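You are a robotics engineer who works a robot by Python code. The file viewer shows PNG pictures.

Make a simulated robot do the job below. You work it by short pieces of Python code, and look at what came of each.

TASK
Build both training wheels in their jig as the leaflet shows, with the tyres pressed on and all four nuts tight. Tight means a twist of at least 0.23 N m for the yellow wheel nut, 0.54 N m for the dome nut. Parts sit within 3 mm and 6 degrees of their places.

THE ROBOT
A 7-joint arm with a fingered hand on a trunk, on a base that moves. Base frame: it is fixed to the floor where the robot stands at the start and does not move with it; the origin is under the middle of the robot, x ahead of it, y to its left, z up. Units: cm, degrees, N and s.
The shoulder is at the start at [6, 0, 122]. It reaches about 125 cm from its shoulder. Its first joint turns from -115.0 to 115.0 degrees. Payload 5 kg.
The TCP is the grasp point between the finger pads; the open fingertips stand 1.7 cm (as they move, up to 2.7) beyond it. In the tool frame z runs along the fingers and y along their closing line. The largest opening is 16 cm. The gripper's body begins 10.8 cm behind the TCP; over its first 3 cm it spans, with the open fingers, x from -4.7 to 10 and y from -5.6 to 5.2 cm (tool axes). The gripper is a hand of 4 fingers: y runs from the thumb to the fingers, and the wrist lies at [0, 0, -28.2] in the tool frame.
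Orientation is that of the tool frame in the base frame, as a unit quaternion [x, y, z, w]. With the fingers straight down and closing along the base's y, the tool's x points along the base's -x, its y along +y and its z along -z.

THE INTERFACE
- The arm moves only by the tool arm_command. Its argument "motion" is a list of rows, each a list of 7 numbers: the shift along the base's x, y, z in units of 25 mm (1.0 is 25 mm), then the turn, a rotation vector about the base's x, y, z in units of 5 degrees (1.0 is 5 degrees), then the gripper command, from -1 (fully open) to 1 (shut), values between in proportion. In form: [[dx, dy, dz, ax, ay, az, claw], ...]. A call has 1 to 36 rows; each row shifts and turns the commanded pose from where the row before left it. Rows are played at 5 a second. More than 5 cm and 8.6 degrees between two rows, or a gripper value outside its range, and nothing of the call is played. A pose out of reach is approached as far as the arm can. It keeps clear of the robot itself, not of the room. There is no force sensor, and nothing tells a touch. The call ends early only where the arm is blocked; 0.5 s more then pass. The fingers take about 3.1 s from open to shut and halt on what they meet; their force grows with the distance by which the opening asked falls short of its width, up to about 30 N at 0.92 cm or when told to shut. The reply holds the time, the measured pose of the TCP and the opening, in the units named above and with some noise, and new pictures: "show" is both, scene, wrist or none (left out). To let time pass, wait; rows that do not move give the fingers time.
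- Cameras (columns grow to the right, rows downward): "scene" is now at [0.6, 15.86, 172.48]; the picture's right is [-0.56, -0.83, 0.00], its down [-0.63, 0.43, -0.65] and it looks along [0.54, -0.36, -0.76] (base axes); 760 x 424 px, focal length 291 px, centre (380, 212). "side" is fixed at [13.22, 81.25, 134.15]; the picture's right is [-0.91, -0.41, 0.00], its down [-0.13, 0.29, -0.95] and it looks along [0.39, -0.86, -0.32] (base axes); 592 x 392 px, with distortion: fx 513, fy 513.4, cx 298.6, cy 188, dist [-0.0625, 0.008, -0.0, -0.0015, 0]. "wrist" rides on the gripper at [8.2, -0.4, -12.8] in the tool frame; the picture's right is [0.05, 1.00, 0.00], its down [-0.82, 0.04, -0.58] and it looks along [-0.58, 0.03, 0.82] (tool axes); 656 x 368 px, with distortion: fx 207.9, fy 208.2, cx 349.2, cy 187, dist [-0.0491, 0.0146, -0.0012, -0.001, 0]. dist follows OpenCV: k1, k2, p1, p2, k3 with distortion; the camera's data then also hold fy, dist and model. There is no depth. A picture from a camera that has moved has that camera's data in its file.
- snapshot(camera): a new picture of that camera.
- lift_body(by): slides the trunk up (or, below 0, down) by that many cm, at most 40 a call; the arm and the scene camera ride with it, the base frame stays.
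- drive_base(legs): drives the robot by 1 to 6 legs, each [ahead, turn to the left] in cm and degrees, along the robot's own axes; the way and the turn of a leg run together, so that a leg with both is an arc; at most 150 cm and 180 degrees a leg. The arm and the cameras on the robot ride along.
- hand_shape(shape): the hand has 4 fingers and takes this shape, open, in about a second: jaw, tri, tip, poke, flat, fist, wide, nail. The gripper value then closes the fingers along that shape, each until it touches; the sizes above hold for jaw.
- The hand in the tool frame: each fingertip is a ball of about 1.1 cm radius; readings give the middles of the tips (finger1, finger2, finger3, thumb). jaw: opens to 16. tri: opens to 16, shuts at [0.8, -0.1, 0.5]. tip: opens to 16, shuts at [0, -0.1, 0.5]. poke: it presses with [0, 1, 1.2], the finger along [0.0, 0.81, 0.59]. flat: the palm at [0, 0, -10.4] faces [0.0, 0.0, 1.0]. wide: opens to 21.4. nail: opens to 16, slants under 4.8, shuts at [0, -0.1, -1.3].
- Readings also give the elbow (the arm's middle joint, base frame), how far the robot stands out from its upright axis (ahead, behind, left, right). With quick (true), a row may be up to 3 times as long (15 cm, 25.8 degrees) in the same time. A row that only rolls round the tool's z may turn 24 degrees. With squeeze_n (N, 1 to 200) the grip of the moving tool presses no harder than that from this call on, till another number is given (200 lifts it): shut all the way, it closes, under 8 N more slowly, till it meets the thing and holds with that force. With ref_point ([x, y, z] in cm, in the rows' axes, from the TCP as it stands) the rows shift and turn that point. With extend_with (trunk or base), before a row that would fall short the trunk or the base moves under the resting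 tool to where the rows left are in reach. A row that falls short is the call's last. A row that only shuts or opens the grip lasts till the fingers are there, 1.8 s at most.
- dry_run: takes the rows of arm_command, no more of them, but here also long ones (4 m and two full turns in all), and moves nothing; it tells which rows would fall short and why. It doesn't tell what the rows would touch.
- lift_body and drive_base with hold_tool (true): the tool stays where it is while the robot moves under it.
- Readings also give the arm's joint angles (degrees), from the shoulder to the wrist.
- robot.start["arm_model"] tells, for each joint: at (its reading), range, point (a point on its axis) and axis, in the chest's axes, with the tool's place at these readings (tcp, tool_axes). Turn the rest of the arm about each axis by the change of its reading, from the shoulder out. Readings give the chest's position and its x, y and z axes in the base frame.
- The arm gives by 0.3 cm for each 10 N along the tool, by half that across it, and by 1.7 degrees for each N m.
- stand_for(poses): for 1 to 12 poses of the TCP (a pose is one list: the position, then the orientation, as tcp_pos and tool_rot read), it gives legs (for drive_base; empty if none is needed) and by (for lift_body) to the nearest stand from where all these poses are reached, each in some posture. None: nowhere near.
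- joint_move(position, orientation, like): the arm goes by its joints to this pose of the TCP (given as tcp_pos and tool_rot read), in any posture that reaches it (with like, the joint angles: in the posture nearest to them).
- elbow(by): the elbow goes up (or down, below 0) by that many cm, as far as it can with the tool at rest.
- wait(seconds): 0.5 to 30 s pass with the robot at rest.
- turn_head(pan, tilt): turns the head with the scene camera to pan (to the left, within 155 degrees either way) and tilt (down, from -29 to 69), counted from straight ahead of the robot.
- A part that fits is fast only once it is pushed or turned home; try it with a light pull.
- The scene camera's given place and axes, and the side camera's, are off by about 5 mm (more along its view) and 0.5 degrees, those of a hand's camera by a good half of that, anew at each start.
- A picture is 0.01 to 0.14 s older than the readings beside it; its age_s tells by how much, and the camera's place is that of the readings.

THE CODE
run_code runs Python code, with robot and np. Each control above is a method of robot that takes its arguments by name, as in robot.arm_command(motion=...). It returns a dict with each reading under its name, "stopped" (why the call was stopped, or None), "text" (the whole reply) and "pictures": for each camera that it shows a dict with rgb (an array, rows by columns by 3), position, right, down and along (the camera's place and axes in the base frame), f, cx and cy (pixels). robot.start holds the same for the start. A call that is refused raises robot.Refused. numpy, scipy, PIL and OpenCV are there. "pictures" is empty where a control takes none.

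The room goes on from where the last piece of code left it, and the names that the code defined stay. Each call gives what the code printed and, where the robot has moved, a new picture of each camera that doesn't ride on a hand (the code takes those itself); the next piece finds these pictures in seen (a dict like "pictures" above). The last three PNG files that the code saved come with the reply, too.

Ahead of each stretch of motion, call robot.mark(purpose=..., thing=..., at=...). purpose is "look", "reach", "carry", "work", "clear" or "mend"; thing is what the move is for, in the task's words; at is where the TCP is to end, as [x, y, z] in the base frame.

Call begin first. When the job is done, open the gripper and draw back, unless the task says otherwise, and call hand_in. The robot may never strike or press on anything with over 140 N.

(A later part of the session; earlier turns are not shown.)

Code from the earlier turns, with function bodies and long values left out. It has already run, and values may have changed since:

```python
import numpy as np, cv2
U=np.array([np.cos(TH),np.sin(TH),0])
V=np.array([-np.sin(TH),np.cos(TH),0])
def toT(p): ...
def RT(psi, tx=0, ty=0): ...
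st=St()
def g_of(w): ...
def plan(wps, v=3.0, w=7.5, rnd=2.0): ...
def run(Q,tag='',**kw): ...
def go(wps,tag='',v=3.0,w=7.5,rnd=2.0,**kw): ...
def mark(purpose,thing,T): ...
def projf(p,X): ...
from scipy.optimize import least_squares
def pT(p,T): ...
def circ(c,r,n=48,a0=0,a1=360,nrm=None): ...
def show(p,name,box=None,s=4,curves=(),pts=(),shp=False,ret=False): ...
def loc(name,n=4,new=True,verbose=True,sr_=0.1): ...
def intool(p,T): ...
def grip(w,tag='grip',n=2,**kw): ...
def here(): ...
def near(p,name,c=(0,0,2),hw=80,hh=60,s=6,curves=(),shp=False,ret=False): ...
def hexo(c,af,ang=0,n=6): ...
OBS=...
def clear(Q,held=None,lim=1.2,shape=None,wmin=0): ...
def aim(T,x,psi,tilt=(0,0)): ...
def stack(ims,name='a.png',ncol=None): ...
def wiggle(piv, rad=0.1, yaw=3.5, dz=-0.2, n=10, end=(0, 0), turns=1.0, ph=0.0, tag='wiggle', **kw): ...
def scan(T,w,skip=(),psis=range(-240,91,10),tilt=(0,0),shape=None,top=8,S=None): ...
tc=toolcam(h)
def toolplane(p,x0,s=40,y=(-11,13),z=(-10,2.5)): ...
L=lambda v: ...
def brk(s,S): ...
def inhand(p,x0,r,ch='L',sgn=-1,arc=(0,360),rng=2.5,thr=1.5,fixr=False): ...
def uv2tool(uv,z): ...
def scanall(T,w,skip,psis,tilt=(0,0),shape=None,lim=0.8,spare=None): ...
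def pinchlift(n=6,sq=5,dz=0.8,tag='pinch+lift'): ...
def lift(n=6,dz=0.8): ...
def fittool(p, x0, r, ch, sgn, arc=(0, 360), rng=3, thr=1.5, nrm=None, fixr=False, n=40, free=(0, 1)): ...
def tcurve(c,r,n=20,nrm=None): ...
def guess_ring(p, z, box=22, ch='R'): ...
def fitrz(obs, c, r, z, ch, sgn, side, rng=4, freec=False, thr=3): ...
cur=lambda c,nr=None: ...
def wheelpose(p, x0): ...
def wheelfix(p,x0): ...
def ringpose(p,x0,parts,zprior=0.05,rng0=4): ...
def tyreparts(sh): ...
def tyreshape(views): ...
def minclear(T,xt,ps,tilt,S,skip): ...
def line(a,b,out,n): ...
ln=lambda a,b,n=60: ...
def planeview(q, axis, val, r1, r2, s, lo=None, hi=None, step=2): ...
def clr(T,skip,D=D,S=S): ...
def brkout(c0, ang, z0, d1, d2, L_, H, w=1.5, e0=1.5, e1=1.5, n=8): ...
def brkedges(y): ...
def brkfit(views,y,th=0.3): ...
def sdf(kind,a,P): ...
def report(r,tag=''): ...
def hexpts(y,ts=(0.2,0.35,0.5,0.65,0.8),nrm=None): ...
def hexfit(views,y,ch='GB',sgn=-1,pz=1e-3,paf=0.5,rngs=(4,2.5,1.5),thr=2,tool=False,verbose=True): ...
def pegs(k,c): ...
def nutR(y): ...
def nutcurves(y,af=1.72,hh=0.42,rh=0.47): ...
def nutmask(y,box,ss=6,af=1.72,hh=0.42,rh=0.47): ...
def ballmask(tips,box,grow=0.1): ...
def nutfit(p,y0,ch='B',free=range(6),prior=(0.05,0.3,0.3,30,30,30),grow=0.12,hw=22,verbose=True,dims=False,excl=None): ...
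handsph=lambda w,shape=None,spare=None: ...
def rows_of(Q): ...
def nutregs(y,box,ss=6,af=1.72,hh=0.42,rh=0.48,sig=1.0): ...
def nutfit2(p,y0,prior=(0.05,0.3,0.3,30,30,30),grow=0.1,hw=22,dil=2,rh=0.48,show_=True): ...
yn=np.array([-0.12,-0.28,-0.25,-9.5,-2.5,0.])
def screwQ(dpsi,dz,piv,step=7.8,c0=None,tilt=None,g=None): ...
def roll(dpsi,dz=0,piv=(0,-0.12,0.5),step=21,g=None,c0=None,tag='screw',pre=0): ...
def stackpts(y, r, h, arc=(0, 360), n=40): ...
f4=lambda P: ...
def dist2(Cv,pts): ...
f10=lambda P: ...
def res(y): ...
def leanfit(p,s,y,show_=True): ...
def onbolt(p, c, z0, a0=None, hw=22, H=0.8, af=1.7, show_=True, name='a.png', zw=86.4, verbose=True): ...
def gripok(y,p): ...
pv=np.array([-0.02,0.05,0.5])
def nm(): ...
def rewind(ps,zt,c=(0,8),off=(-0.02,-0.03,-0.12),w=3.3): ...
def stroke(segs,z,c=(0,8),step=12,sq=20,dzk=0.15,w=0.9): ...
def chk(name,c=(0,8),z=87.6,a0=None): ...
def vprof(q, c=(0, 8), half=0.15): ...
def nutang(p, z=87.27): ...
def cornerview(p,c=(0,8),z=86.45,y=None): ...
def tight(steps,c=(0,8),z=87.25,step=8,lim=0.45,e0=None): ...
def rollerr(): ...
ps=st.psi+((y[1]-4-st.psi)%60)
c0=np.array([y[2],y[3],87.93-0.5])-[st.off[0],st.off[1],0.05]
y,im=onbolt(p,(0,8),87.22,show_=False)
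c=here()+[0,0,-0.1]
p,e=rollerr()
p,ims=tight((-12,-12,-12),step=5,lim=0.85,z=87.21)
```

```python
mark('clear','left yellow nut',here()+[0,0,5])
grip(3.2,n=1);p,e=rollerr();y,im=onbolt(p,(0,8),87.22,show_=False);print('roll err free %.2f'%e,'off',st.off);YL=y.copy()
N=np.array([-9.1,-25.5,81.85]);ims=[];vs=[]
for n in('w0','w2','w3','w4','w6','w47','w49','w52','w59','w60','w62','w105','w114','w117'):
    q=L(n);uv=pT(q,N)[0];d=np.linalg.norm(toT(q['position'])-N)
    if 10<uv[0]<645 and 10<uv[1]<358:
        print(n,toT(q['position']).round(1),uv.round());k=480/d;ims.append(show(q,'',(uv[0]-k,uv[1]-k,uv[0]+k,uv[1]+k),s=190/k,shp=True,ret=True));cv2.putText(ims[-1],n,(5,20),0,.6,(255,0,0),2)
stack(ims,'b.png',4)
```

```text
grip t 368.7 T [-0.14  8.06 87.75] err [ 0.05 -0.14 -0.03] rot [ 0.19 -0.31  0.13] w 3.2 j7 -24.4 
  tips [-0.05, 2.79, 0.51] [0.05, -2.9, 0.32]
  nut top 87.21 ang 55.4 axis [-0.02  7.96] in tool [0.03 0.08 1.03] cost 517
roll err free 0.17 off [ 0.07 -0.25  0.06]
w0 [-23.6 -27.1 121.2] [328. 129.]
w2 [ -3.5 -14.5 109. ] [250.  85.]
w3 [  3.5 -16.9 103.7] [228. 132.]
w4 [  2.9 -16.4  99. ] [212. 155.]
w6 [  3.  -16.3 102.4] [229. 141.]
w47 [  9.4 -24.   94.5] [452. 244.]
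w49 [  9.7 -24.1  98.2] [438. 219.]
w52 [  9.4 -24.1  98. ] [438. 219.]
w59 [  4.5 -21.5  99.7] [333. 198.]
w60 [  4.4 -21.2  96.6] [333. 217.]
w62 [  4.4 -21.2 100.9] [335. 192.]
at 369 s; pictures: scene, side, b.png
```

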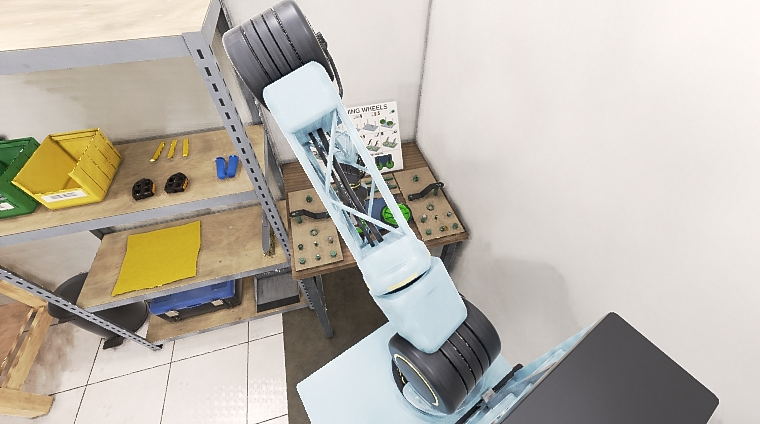

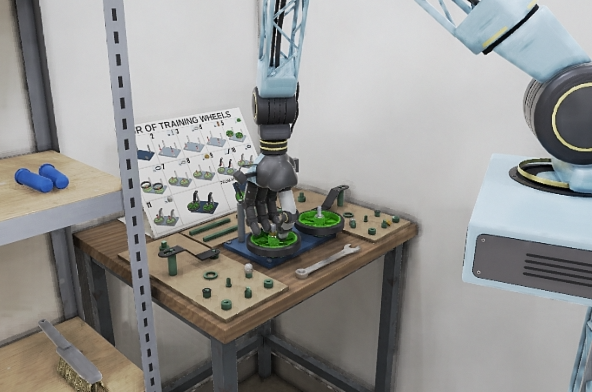

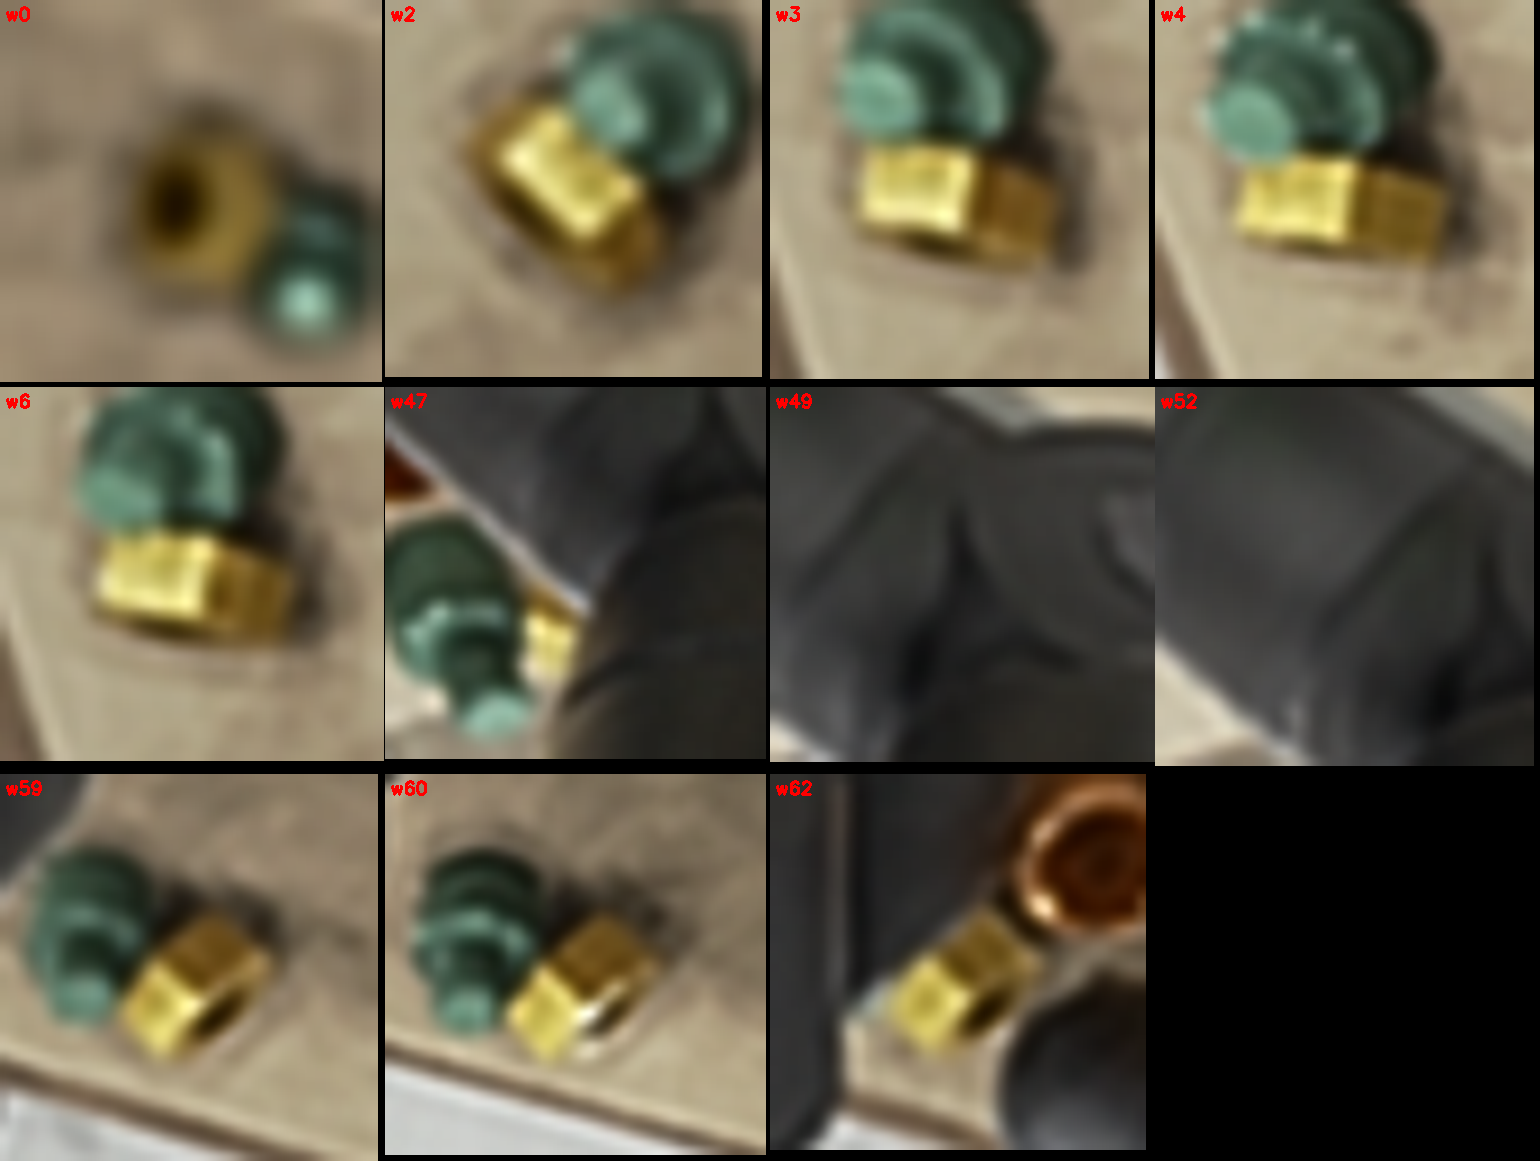

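```python
def nutW(y,af=1.70,hh=0.42):
    # y: centre, azimuth and elevation of the axis, spin
    az,el=np.radians(y[3:5]);n=np.array([np.cos(el)*np.cos(az),np.cos(el)*np.sin(az),np.sin(el)]);e1=np.array([-np.sin(az),np.cos(az),0]);e2=np.cross(n,e1)
    a=np.radians(y[5]+60*np.arange(6));C=af/np.sqrt(3)*(np.outer(np.cos(a),e1)+np.outer(np.sin(a),e2));return y[:3]+C+hh*n,y[:3]+C-hh*n,n,e1,e2
def nutWfit(views,y0,peg=None,hw=20,show_=True):
    y0=np.array(y0,float);Dd=[];ss=5
    for q in views:
        uv=pT(q,y0[:3])[0].round().astype(int);box=np.array([uv[0]-hw,uv[1]-hw,uv[0]+hw,uv[1]+hw]);I=np.asarray(q['rgb'],np.float32)[box[1]:box[3],box[0]:box[2]]
        J=(0.5*(I[...,0]+I[...,1])-I[...,2])/(I.mean(2)+20);ok=(I[...,1]-I[...,0])<2
        ok=cv2.erode(ok.astype(np.uint8),np.ones((2,2)))>0;Dd.append((q,box,J,ok))
    def mask(q,box,y):
        A,B,n,e1,e2=nutW(y);a=np.zeros((2*hw*ss,)*2,np.uint8);cv2.fillConvexPoly(a,cv2.convexHull(np.round((((pT(q,np.vstack([A,B]))-box[:2])+.5)*ss-.5)*16).astype(np.int32)),255,cv2.LINE_AA,4)
        return cv2.resize(cv2.GaussianBlur(a.astype(np.float32)/255,(0,0),1.2*ss),(2*hw,2*hw),interpolation=cv2.INTER_AREA)
    def f(y):
        R=[]
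        for q,box,J,ok in Dd:
            m=mask(q,box,y)[ok];A=np.stack([m,1-m],1);co=np.linalg.lstsq(A,J[ok],rcond=None)[0];R.append((A@co-J[ok])/0.1)
        A,B,*_=nutW(y);return np.r_[np.concatenate(R),(np.vstack([A,B])[:,2].min()-80.99)/0.01]
    sc=np.array([.03,.03,.03,2,2,2]);so=least_squares(f,y0,lambda z:np.stack([(f(z+d)-f(z-d))/(2*d.sum()) for d in np.diag(sc)],1),x_scale=sc,loss='soft_l1');y=so.x;print(y.round(2),so.cost)
    if show_:
        ims=[]
        for q,box,J,ok in Dd:
            A,B,n,e1,e2=nutW(y);cl=lambda A:np.vstack([ln(A[i],A[(i+1)%6],4) for i in range(6)]);ims.append(show(q,'',tuple(box),s=10,shp=True,ret=True,curves=[cl(A),cl(B),circ(y[:3]+.42*n,.48,12,nrm=n)[0]]))
        stack(ims,'a.png',min(4,len(ims)))
    return y
yR=nutWfit([L(n) for n in('w0','w2','w3','w4','w6','w59','w60')],[-9.1,-25.5,81.94,-100,32,0])
```

```text
[ -9.12 -25.49  81.91 -96.97  39.03  -0.04] 690.3700735526606
at 369 s; pictures: a.png
```

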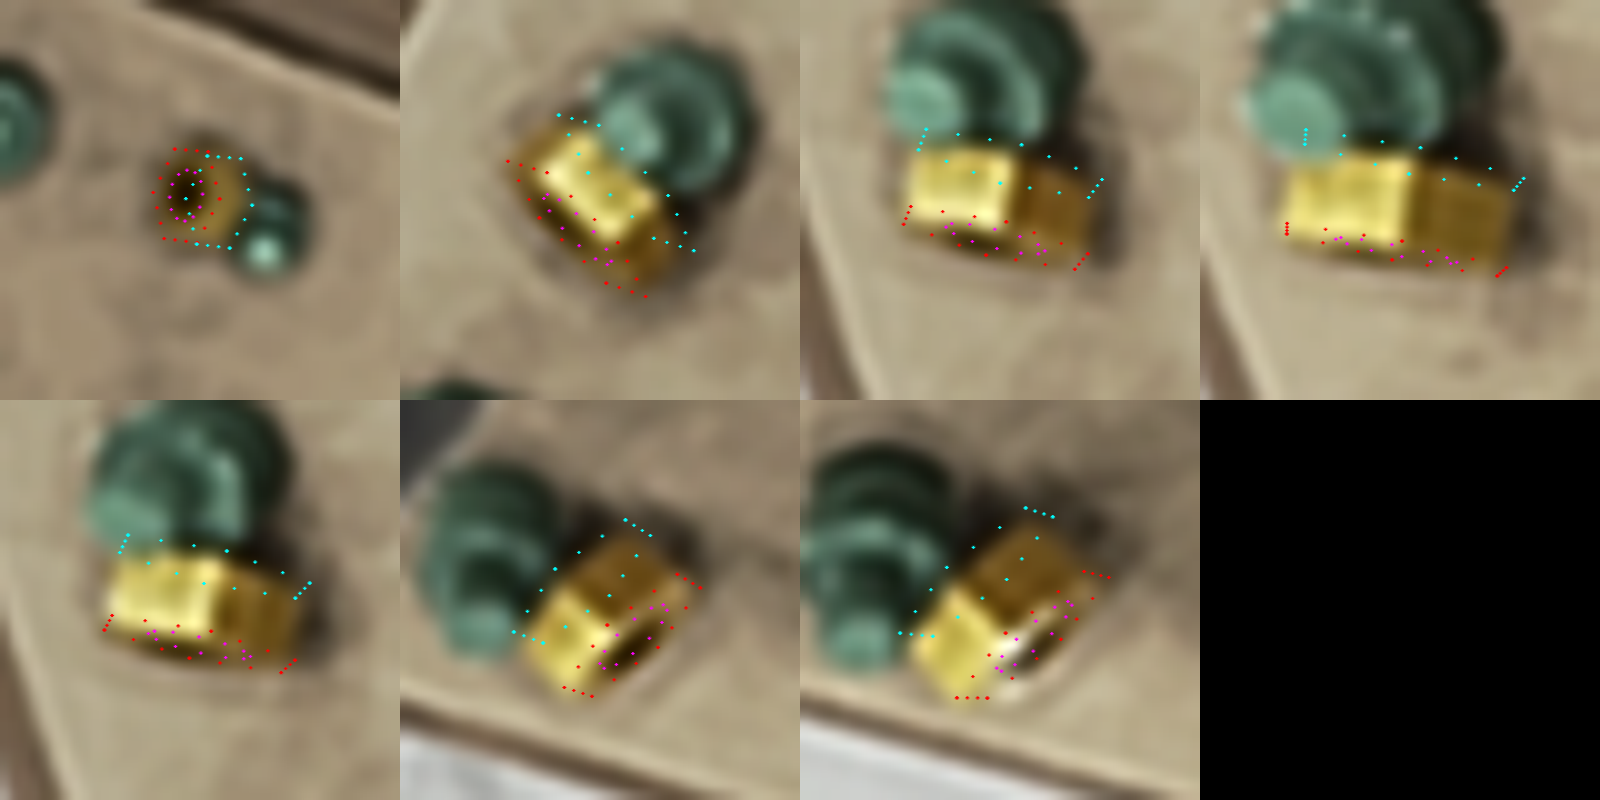

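```python
for s_,sg in(('L',1),('R',-1)):
    for k,v in(('pegI',18.5),('pegO',29.7)): OBS[k+s_]=('cyl',[-9,sg*v,1.1,82.2]);OBS[k+s_+'p']=('cyl',[-9,sg*v,0.4,82.7])
OBS['slvR']=('cyl',[-3,-24.15,0.5,82.8]);OBS['slvL']=('cyl',[-3,24.15,0.5,82.8])
S=handsph(3.1,'nail')
def dirs(PS,tx,ty,S,xt): return np.stack([np.stack([RT(ps,tx,ty).apply(S[:,:3]-xt)@a for a in(U,V,np.array([0,0,1.]))],-1) for ps in PS])
PS=np.arange(-130,-55,5)
for tx in(0,-3):
  Dm=dirs(PS,tx,0,S,[0,-0.2,-0.3])
  for T in([-9.12,-25.6,81.2],[-9.12,-26.3,81.1],[-9.12,-26.9,81.1]):
    d,nm_=clr(np.array(T),('ynutR','boardR'),Dm,S);print(tx,T,' '.join('%d:%.1f%s'%(ps,dd.min(),nm_[dd.argmin()][:5]) for ps,dd in zip(PS,d)))
PS=np.arange(-250,91,4);Dm=dirs(PS,-2,0,S,[0,-0.2,-0.3])
for u in np.arange(-11,-3.9,1):
  row=[]
  for v in np.arange(-28,-15.9,1):
    T=np.array([u,v,81.1]);d,nm_=clr(T,('ynutR','boardR'),Dm,S);m=d.min(1);j=m.argmax();own=min(sdf(*OBS[n],T[None]+[0,0,0.3])[0] for n in nm_)-1.0
    row.append('%4.1f@%4d'%(m[j],PS[j]) if own>0.1 else '    -    ')
  print(u,' '.join(row))
```

```text
0 [-9.12, -25.6, 81.2] -130:-2.3wall -125:-1.6wall -120:-0.8wall -115:0.0wall -110:0.6holdR -105:-0.2holdR -100:-0.3holdR -95:-0.3holdR -90:-0.3holdR -85:-0.1slvR -80:-0.3slvR -75:-0.3slvR -70:-0.3holdR -65:-0.3holdR -60:0.0holdR
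0 [-9.12, -26.3, 81.1] -130:-3.0wall -125:-2.3wall -120:-1.5wall -115:-0.7wall -110:0.1pegBR -105:0.2holdR -100:-0.4holdR -95:-0.4holdR -90:-0.4holdR -85:-0.2holdR -80:0.1slvR -75:-0.3holdR -70:-0.4holdR -65:-0.4holdR -60:-0.4holdR
0 [-9.12, -26.9, 81.1] -130:-3.6wall -125:-2.9wall -120:-2.1wall -115:-1.3wall -110:-0.4wall -105:-0.1pegBR -100:-0.2holdR -95:-0.4holdR -90:-0.4holdR -85:-0.4holdR -80:0.1holdR -75:0.1holdR -70:-0.4holdR -65:-0.4holdR -60:-0.4holdR
-3 [-9.12, -25.6, 81.2] -130:-2.3wall -125:-1.6wall -120:-0.8wall -115:0.0wall -110:0.7pegYR -105:0.4holdR -100:0.4holdR -95:0.4holdR -90:0.3slvR -85:0.1slvR -80:-0.1slvR -75:-0.1slvR -70:0.0slvR -65:0.2slvR -60:0.5pegYR
-3 [-9.12, -26.3, 81.1] -130:-3.0wall -125:-2.3wall -120:-1.5wall -115:-0.7wall -110:0.2wall -105:0.5pegBR -100:0.3holdR -95:0.3holdR -90:0.3holdR -85:0.3holdR -80:0.2slvR -75:0.1slvR -70:-0.0slvR -65:0.1slvR -60:0.3holdR
-3 [-9.12, -26.9, 81.1] -130:-3.6wall -125:-2.9wall -120:-2.1wall -115:-1.3wall -110:-0.4wall -105:0.1pegBR -100:0.3pegBR -95:0.3holdR -90:0.3holdR -85:0.3holdR -80:0.6holdR -75:0.4slvR -70:0.2slvR -65:0.2slvR -60:0.0domeR
-11.0  0.1@ -74  0.7@ -82  0.5@-106  0.3@  54  0.0@ -34  0.5@-242  0.4@ -74  0.8@-106  0.6@  58     -         -      0.4@-206  0.3@  90
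-10.0     -      0.9@ -78  0.5@-110     -         -         -      0.8@  90  1.0@  82     -         -         -         -      0.7@  90
-9.0     -      0.5@ -78  0.4@-106     -         -         -      0.4@ -74  0.5@-106     -         -         -         -      0.3@  90
-8.0     -      0.2@ -78  0.1@-102     -         -         -      0.2@ -94  0.2@-102     -         -         -         -      0.2@  90
-7.0 -0.4@ -94  0.5@ -94  0.1@ -86  0.2@  10  0.0@  54  0.1@  46  0.4@ -94 -0.0@  78  0.1@-186     -         -      0.3@  26  0.3@  26
-6.0 -0.4@ -94  0.6@ -94  0.1@ -86 -0.4@ -54  0.1@  50 -0.1@  18  0.4@ -94  0.1@-182  0.4@-170  0.2@-166  0.6@-166  0.2@-166  0.3@  90
-5.0 -0.3@ -94  0.5@ -94  0.1@ -82  0.1@  50  0.0@  42 -0.3@  26  0.3@  86 -0.0@-178 -0.0@-174  0.1@-142 -0.2@-166 -0.5@  90  0.3@  90
-4.0     -      0.0@ -98 -0.2@  46     -         -         -      0.1@  90 -0.0@  50     -         -         -         -      0.7@  86
at 369 s; pictures: none, as the robot has not moved
```

```python
OBS['ynutL']=('cyl',[0,8,1.07,87.25]);OBS['hubL']=('cyl',[0,8,1.35,86.2]);OBS['hubR']=('cyl',[0,-8,1.35,86.4])
c=here();ps=-102;tl=(-3,0);st.off=np.array([0.05,-0.08,0.0]);tg=aim([-9.12,-25.52,81.2],[0,-0.22,-0.3],ps,tl)
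Q=plan([(c+[0,0,4.2],),(np.array([-8.5,-19,92.5]),ps,None,tl)]);b=clear(Q,lim=1.5)
mark('reach','right yellow nut',tg)
run(Q,'reach')
r=robot.hand_shape(shape='nail');st.shape='nail';st.g=-1;report(r,'shape')
Q=plan([(tg+[0,1.0,6],ps,3.2),(tg+[0,0,2.4],)],v=2);Ql=Q.copy();Ql[3:,6]=Q[:-3,6];Ql[:3,6]=-1;b=clear(Ql,lim=1.5)
if min([v[0] for v in b.values()]+[9])>0.4:
    run(Q,'reach');p=loc(nm());print(st.last['fingertips'])
    A,B,n,e1,e2=nutW(yR);cl=lambda A:np.vstack([ln(A[i],A[(i+1)%6],4) for i in range(6)])
    show(p,'a.png',s=2.4);near(p,'b.png',(0,0,1),hw=45,hh=35,s=11,shp=True,curves=[cl(A),cl(B)])
```

```text
clear: {'boltL': (0.86, '9%', [0.0, 3.0, 1.0]), 'whlL': (0.31, '0%', [0.0, -3.0, 0.0]), 'ynutL': (0.3, '0%', [0.0, 3.0, 1.0]), 'hubL': (0.42, '0%', [0.0, 3.0, 1.0])}
reach t 371.7 T [ -8.63 -19.21  92.56] err [-0.13 -0.21  0.06] rot [-0.24 -0.28 -0.15] w 3.21 j7 -50.9 
shape t 372.6 T [ -8.63 -19.19  92.56] err [-0.13 -0.19  0.06] rot [-0.24 -0.28 -0.15] w 16.01 j7 -50.8 
  clear: {}
reach t 376.1 T [ -8.91 -25.42  83.29] err [ 0.03  0.07 -0.02] rot [-0.25 -0.12 -0.15] w 3.23 j7 -62.0 
 loc w167 n 74 med 0.19 dv [-0.03 -0.1  -0.11 -0.03 -0.01 -0.05] sd [0.03 0.02 0.02] tool [ -8.87 -25.69  83.26] off [ 0.07 -0.2  -0.06] roff [-0.14 -0.2  -0.27]
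[[3.0, 12.13, -1.06], [-0.03, 2.38, -1.21], [-2.97, 12.28, -1.27], [0.08, -3.3, -1.3]]
at 376 s; pictures: scene, side, a.png, b.png
```

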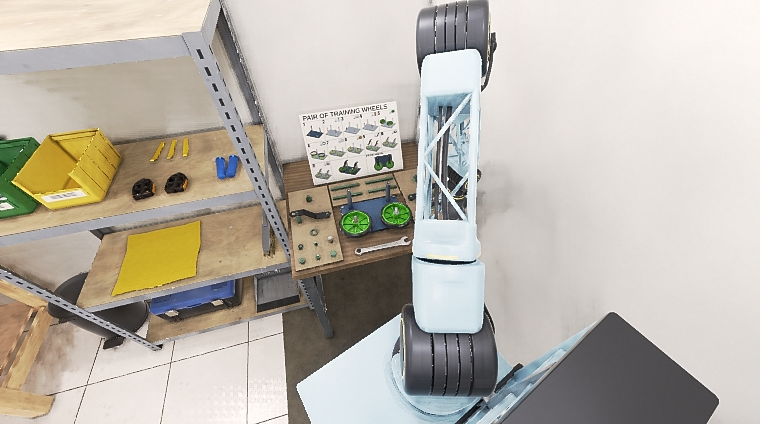

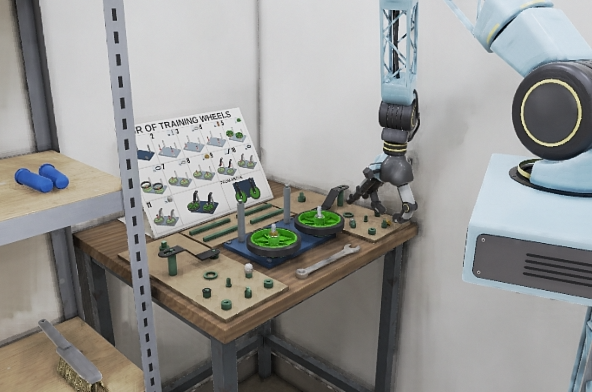

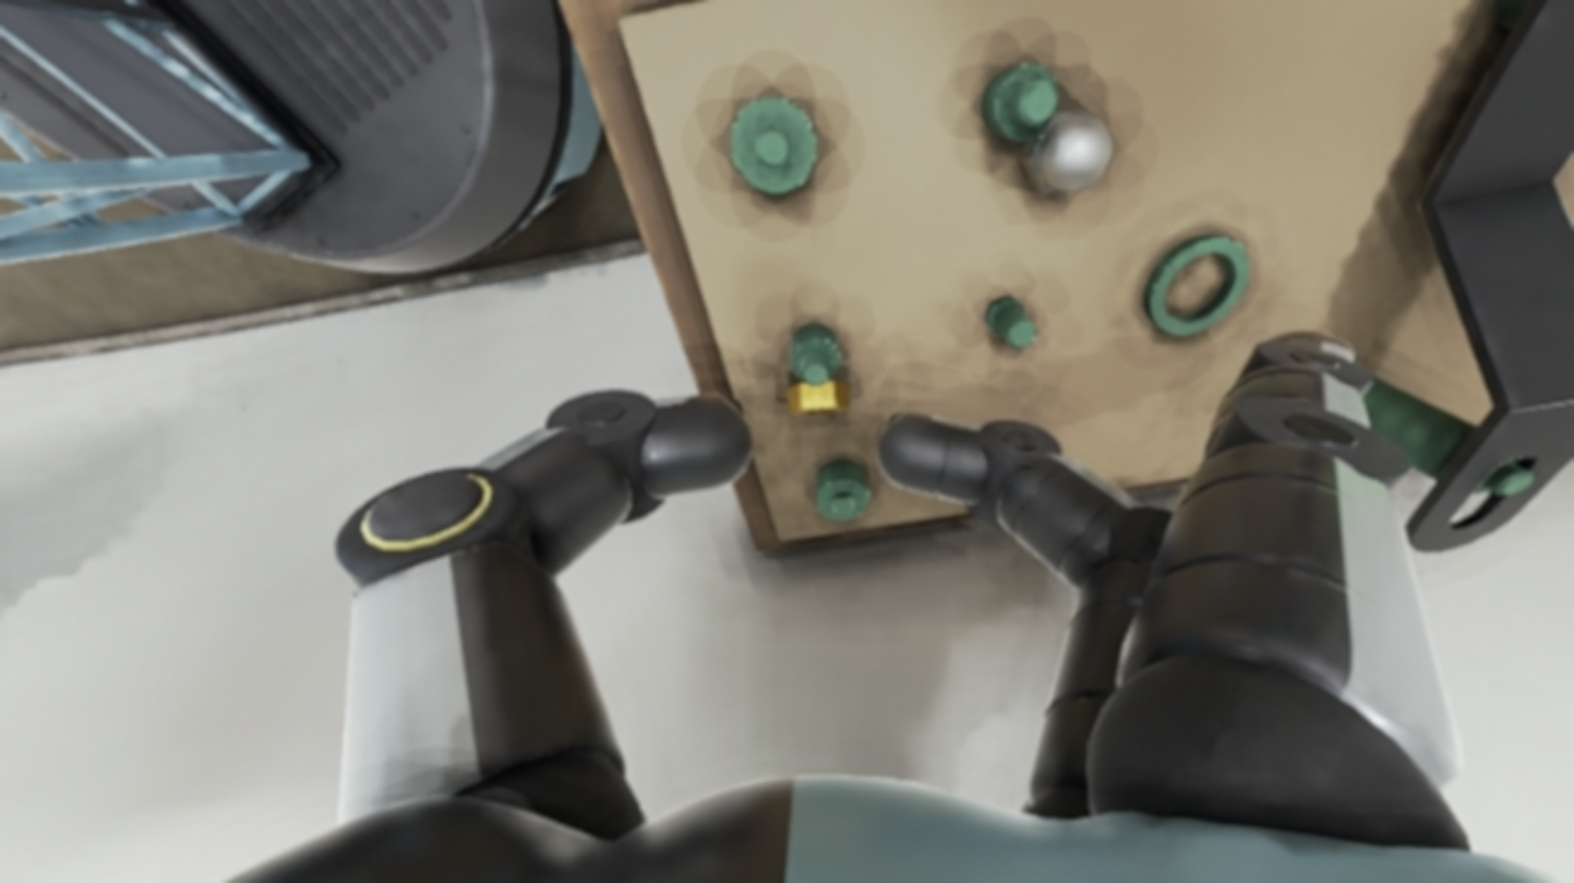

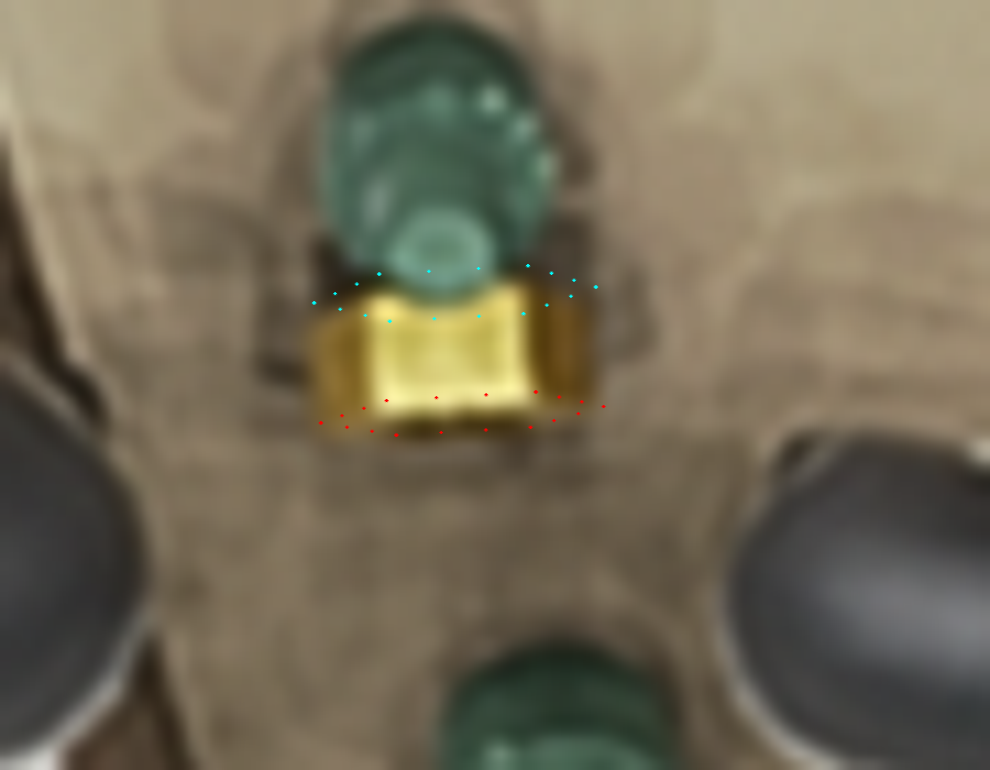

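```python
tg=aim([-9.13,-25.65,81.2],[0,-0.27,-0.3],st.psi,st.tilt);tg[2]=80.92;print(tg-here())
go([(tg+[0,0,0.5],),(tg,)],'touch',v=0.8)
p=loc(nm());print(intool(p,yR[:3]))
r=grip(1.2,n=3,squeeze_n=4);p=loc(nm());print(r['fingertips'])
near(p,'b.png',(0,0,-0.5),hw=45,hh=35,s=11,shp=True,curves=[cl(A),cl(B)])
```

```text
[ 0.02 -0.02 -2.39]
touch t 377.5 T [ -8.91 -25.51  81.17] err [ 0.01 -0.    0.25] rot [-0.25 -0.12 -0.15] w 3.17 j7 -64.5 
 loc w168 n 62 med 0.22 dv [-0.04  0.02 -0.19 -0.04  0.01 -0.05] sd [0.02 0.02 0.02] tool [ -8.87 -25.75  80.98] off [ 0.05 -0.25  0.06] roff [-0.17 -0.19 -0.22]
[ 0.2  -0.25 -0.95]
grip t 379.4 T [ -8.79 -25.49  81.14] err [0.13 0.02 0.22] rot [-0.16 -0.36 -0.25] w 1.38 j7 -64.9 
  tips [-0.05, 1.57, -1.23] [0.02, -2.07, -1.34]
 loc w169 n 57 med 0.20 dv [-0.03  0.03 -0.09 -0.04  0.08 -0.01] sd [0.02 0.02 0.02] tool [ -8.83 -25.74  81.08] off [ 0.09 -0.23  0.16] roff [-0.23 -0.5  -0.2 ]
[[3.01, 11.33, -0.57], [-0.05, 1.57, -1.23], [-3.0, 10.76, -0.12], [0.02, -2.07, -1.34]]
at 379 s; pictures: scene, side, b.png
```

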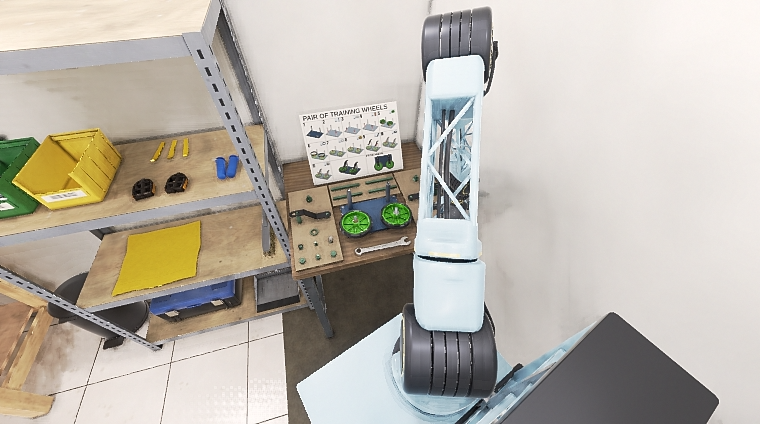

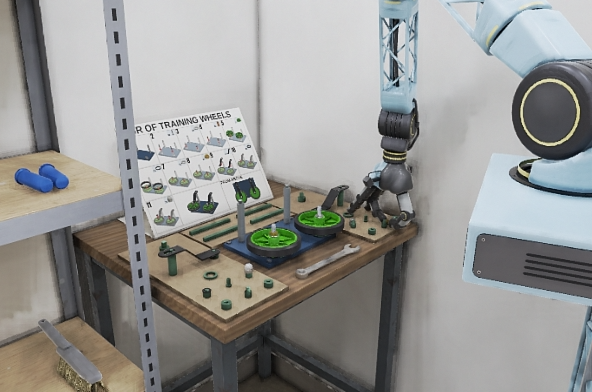

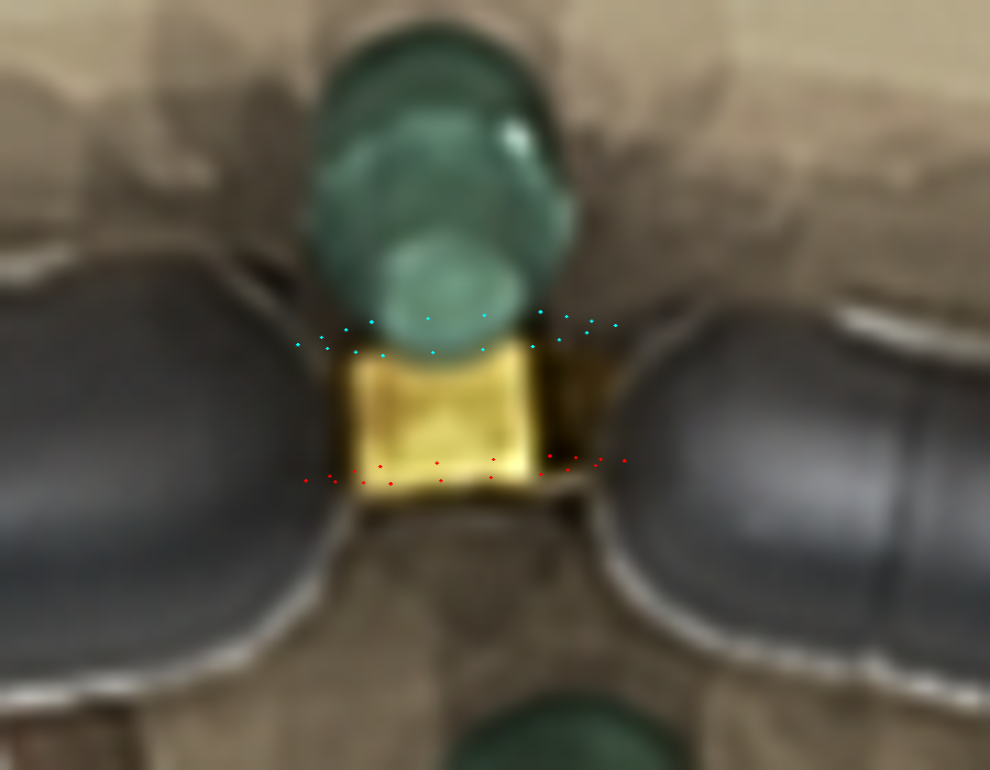

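```python
S=handsph(2.9,'nail');PS=np.array([-74,-70,-66]);Dm=dirs(PS,-4,0,S,[0,-0.22,-0.3])
for u in np.arange(-11,-8.9,0.5):
  row=[]
  for v in np.arange(-27.6,-25.9,0.4):
    T=np.array([u,v,81.15]);d,nm_=clr(T,('ynutR','boardR'),Dm,S);row.append('/'.join('%.1f'%x for x in d.min(1))+nm_[d[1].argmin()][:5])
  print(u,'  '.join(row))
for T in([-10,-27.2,81.3],[-9.6,-27.2,81.3]):
    d,nm_=clr(np.array(T),('ynutR','boardR'),dirs([-102,-98,-94],-5,0,S,[0.2,-0.22,-0.3]),S);print(T,[(round(x.min(),1),nm_[x.argmin()]) for x in d])
```

```text
-11.0 0.3/-0.4/-0.9domeR  0.1/-0.6/-0.9domeR  -0.1/-0.6/-0.9domeR  -0.2/-0.6/-0.6domeR  -0.5/-0.6/-0.8pegYR
-10.5 0.4/-0.0/-0.7domeR  0.4/-0.2/-0.6domeR  0.2/-0.2/-0.5domeR  0.1/-0.2/-0.3domeR  -0.2/-0.4/-0.5pegYR
-10.0 0.4/0.3/-0.2domeR  0.8/0.1/-0.2domeR  0.6/0.1/-0.2domeR  0.4/0.1/-0.1domeR  0.2/0.0/-0.1pegYR
-9.5 0.4/0.4/0.1wall  0.8/0.5/0.1holdR  0.6/0.5/0.1domeR  0.5/0.5/0.2domeR  0.4/0.4/0.3slvR
-9.0 0.4/0.4/0.2pegOR  0.6/0.5/0.4slvR  0.4/0.3/0.2slvR  0.2/0.1/0.1slvR  -0.0/0.0/0.1slvR
[-10, -27.2, 81.3] [(np.float64(0.2), 'pegOR'), (np.float64(0.4), 'pegOR'), (np.float64(0.5), 'pegOR')]
[-9.6, -27.2, 81.3] [(np.float64(0.5), 'pegOR'), (np.float64(0.6), 'pegBR'), (np.float64(0.7), 'wall')]
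at 379 s; pictures: none, as the robot has not moved
```

```python
mark('work','right yellow nut',here()+[-0.45,-1.6,0.2])
c=here();t0=st.tilt.copy();dv_=np.array([-0.45,-1.62,0.2])
run(np.array([np.r_[c+dv_*[t,t,min(1,2*t)],st.psi,t0+np.array([-2,0])*min(1,2*t),st.g] for t in(0.1,0.3,0.55,0.8,1.0)]),'slide')
p=loc(nm());i0=near(p,'',(0,0,-0.5),hw=45,hh=35,s=8,shp=True,ret=True)
r=grip(3.2,n=3);p=loc(nm());print(r['fingertips'])
stack([i0,near(p,'',(0,0,-0.5),hw=45,hh=35,s=8,shp=True,ret=True,curves=[hexo([-9.47,-26.56,81.82],1.7,-7,3)])],'a.png')
```

```text
slide t 380.8 T [ -9.31 -27.03  81.39] err [0.06 0.09 0.27] rot [ 0.02  0.12 -0.09] w 1.37 j7 -68.1 
 loc w170 n 59 med 0.22 dv [-0.07  0.02 -0.19 -0.02  0.02 -0.08] sd [0.02 0.02 0.02] tool [ -9.37 -27.3   81.26] off [-0.   -0.18  0.14] roff [ 0.01  0.11 -0.12]
grip t 382.9 T [ -9.32 -27.04  81.38] err [0.05 0.09 0.26] rot [ 0.02  0.12 -0.09] w 3.24 j7 -68.1 
  tips [0.03, 2.62, -1.15] [0.0, -2.94, -1.35]
 loc w171 n 70 med 0.24 dv [-0.07  0.01 -0.2  -0.05  0.04 -0.07] sd [0.02 0.02 0.02] tool [ -9.39 -27.32  81.24] off [-0.02 -0.19  0.12] roff [-0.03  0.14 -0.13]
[[2.95, 12.43, -1.58], [0.03, 2.62, -1.15], [-3.01, 12.49, -1.53], [0.0, -2.94, -1.35]]
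at 383 s; pictures: scene, side, a.png
```

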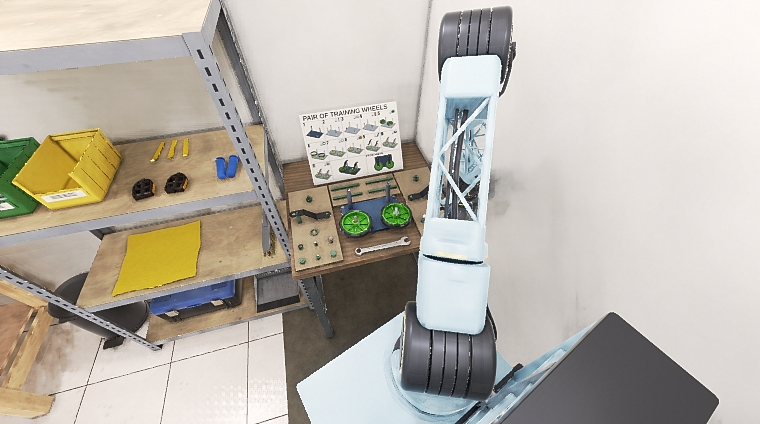

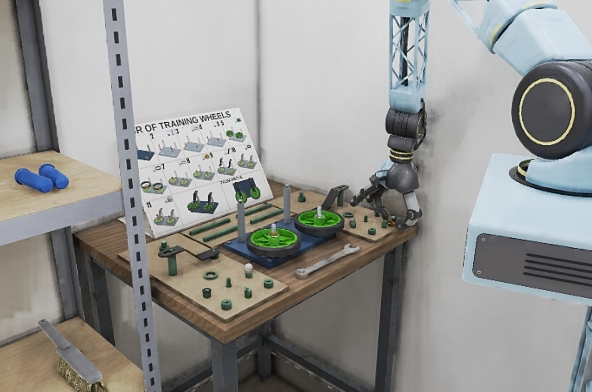

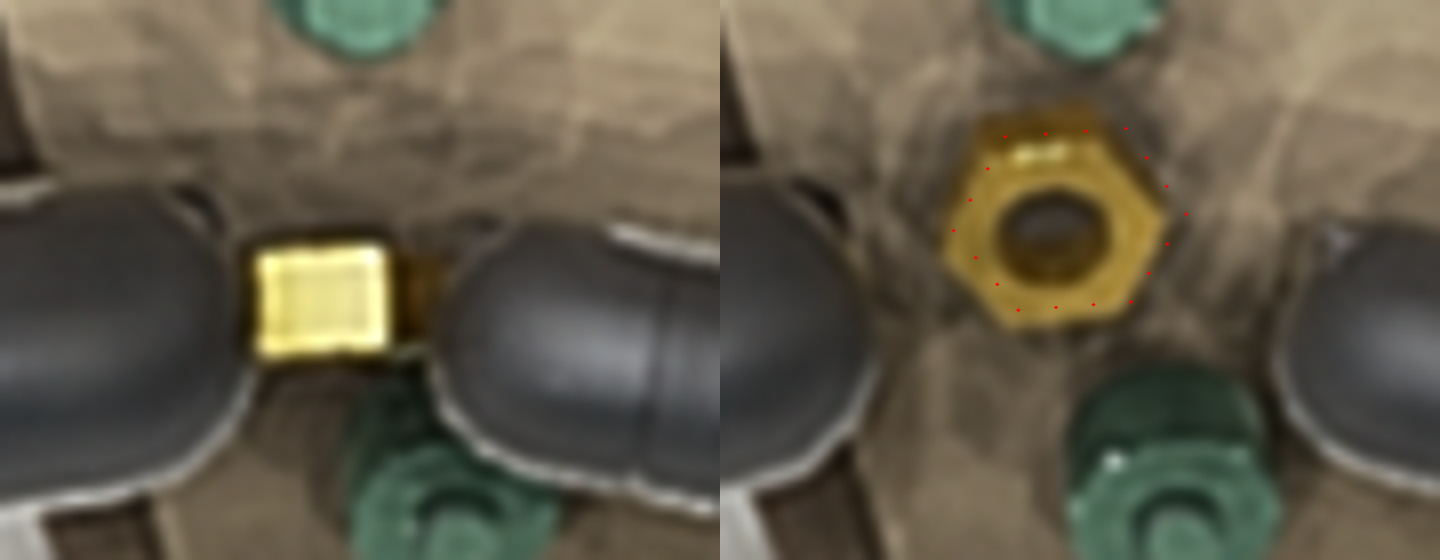

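```python
yN=hexfit([p],[-9.6,-26.66,81.82,-4,1.72],ch='RB',sgn=1,pz=100,rngs=(2.5,2,1.5))
OBS['ynutR']=('cyl',[yN[0],yN[1],0.98,81.85]);ps=-70;tl=(-4,0)
st.off[2]=0.08;tg=aim(np.r_[yN[:2],81.1],[0,-0.22,-0.3],ps,tl);tg[2]=80.8;c=here()
Q=plan([(c+[0,0.2,1.9],-99),(tg+[0,0,2.2],ps-3,2.9,tl),(tg+[0,0,0.9],ps)],v=1.2);b=clear(Q,lim=1.0)
mark('reach','right yellow nut',tg)
if min([v[0] for k,v in b.items() if k not in('boardR','ynutR')]+[9])>0.2:
    run(Q,'reach');p=loc(nm());print(st.last['fingertips'])
    y=hexfit([p],yN,ch='RB',sgn=1,pz=100,rngs=(2.5,2,1.5));print(intool(p,y[:3]))
    show(p,'a.png',s=2.4,curves=[hexo(y[:3],y[4],y[3],3)])
```

```text
hex [ -9.64 -26.66  81.82  -2.27   1.75] 30 32
  clear: {'boardR': (0.07, '0%', [0.0, -3.0, -1.0]), 'pegOR': (0.84, '0%', [0.0, 3.0, -1.0]), 'pegBR': (0.62, '0%', [0.0, 5.0, -2.0]), 'ynutR': (0.48, '0%', [0.0, -3.0, -1.0]), 'pegYRp': (0.9, '96%', [0.0, 2.0, -1.0]), 'pegYR': (0.8, '96%', [0.0, 2.0, -1.0]), 'domeR': (0.93, '96%', [3.0, 12.0, -2.0])}
reach t 384.9 T [ -9.21 -26.42  81.71] err [ 0.19 -0.04  0.01] rot [ 0.12 -0.01 -0.02] w 3.04 j7 -86.9 
 loc w172 n 96 med 0.13 dv [ 0.09  0.04 -0.07 -0.03  0.04  0.05] sd [0.01 0.02 0.02] tool [ -9.17 -26.61  81.77] off [ 0.22 -0.22  0.07] roff [-0.09 -0.05  0.03]
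[[2.95, 12.43, -1.58], [0.06, 2.46, -1.29], [-3.01, 12.49, -1.53], [0.02, -2.83, -1.41]]
  hex [ -9.63 -26.66  81.82  -1.53   1.74] 27 27
[ 0.11 -0.44 -0.08]
at 385 s; pictures: scene, side, a.png
```

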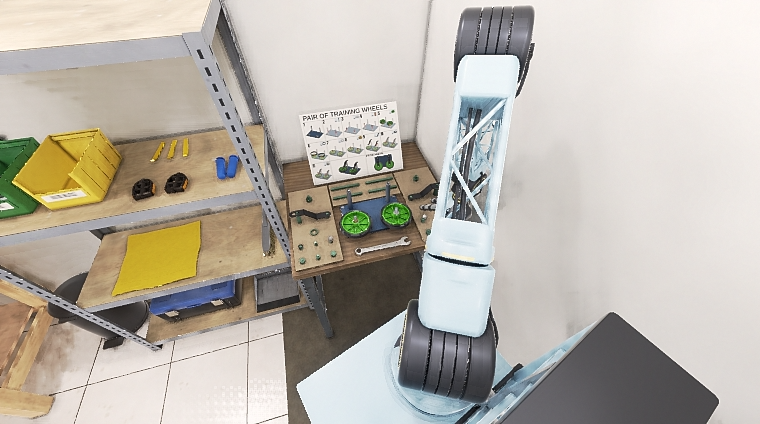

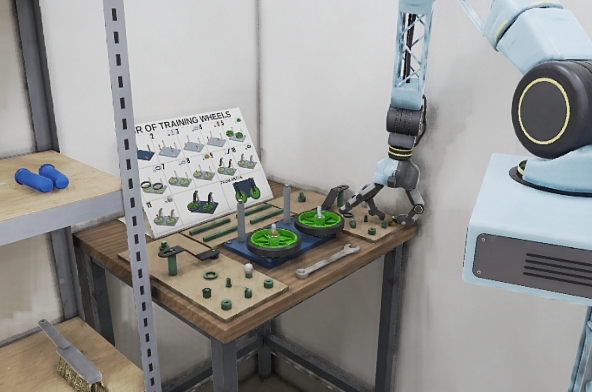

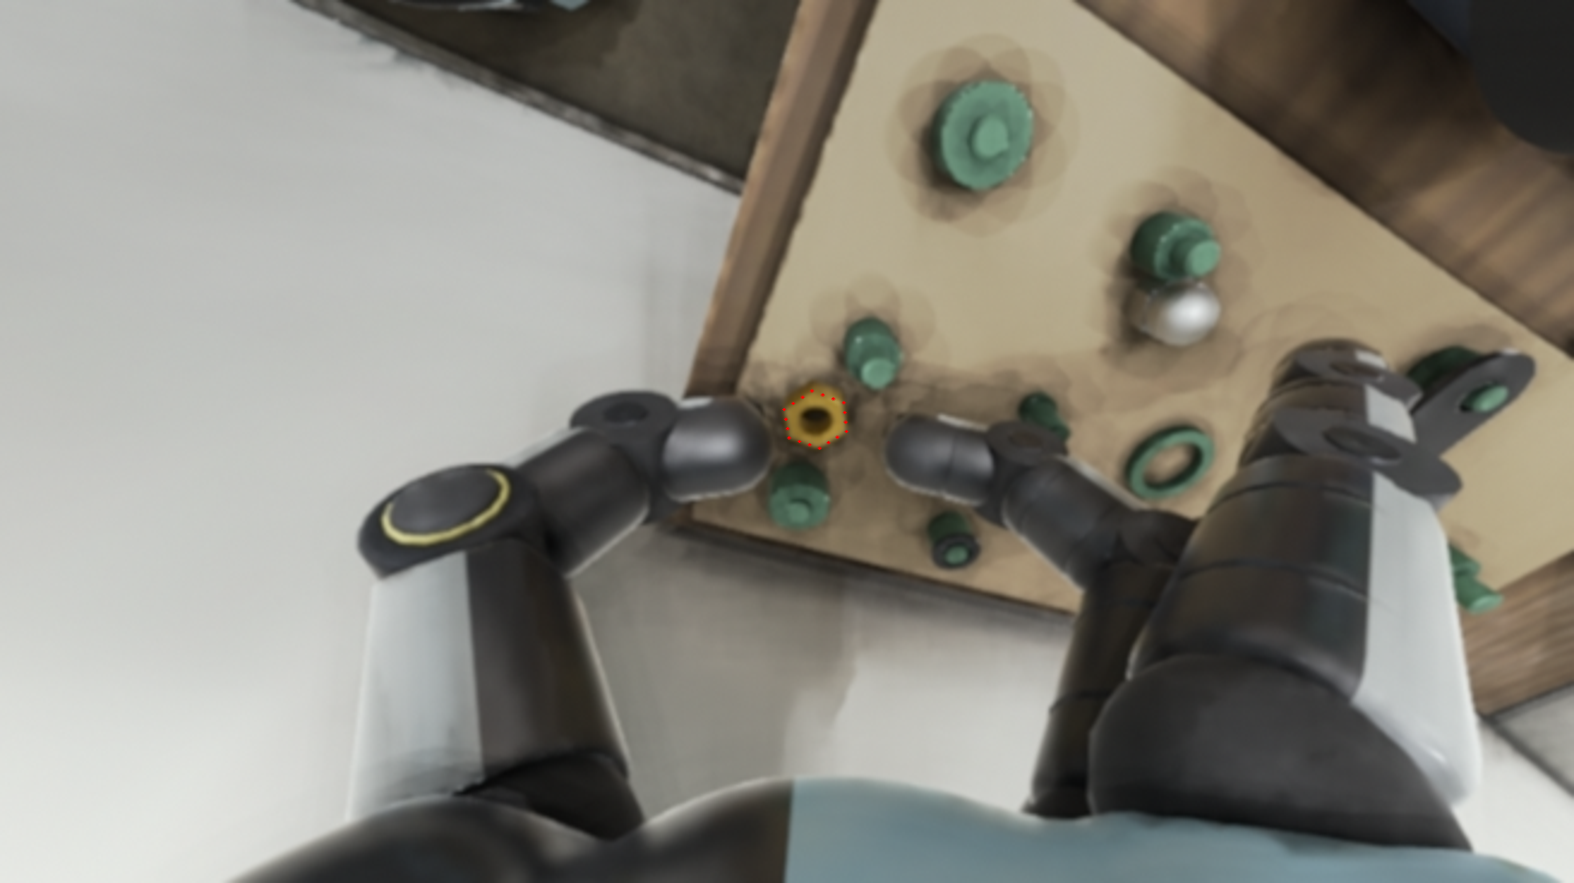

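```python
ps=-68.5;tl=(-3,0);st.off=np.array([0.18,-0.2,0.05]);tg=aim(np.r_[y[:2],81.1],[0,-0.22,-0.3],ps,tl);tg[2]=80.82;print(tg-here())
go([(tg+[0,0,0.45],ps,None,tl),(tg,)],'touch',v=0.5)
p=loc(nm());print(intool(p,y[:3]))
if toT(p['P'])[2]<81.05:
    r=grip(0,n=4,squeeze_n=8)
    if r['width']>2.0: r=grip(0,n=2)
    mark('carry','right yellow nut',[0,-8,89.6])
    lift();p=loc(nm());print(st.last['fingertips'])
near(p,'a.png',(0,0,-0.6),hw=45,hh=35,s=11,shp=True,curves=[projf(tc,c_) for c_ in nutcurves(yn)[:2]])
```

```text
[-0.2   0.01 -0.88]
touch t 385.8 T [ -9.49 -26.37  80.89] err [0.1  0.   0.07] rot [ 0.11 -0.05 -0.14] w 3.04 j7 -88.6 
 loc w173 n 83 med 0.15 dv [ 0.   -0.09 -0.06 -0.07  0.05 -0.05] sd [0.01 0.02 0.02] tool [ -9.37 -26.57  80.9 ] off [ 0.23 -0.2   0.08] roff [ 0.08 -0.1  -0.15]
[ 0.01 -0.23 -0.93]
grip t 387.9 T [ -9.43 -26.26  81.16] err [0.16 0.11 0.34] rot [ 0.28 -0.5  -0.3 ] w 1.02 j7 -89.0 
  tips [0.03, 1.35, -1.2] [0.01, -1.81, -1.36]
lift t 389.6 T [ -9.57 -26.5   85.68] err [ 0.02 -0.13  0.06] rot [ 0.17 -0.2  -0.14] w 0.84 j7 -86.0 
 loc w174 n 107 med 0.10 dv [-0.04 -0.11 -0.13 -0.02  0.02 -0.05] sd [0.02 0.03 0.03] tool [ -9.49 -26.62  85.7 ] off [ 0.1  -0.25  0.08] roff [ 0.09 -0.07 -0.17]
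[[2.97, 10.09, 0.21], [0.03, 1.35, -1.2], [-2.99, 9.57, 0.47], [0.01, -1.84, -1.42]]
at 390 s; pictures: scene, side, a.png
```

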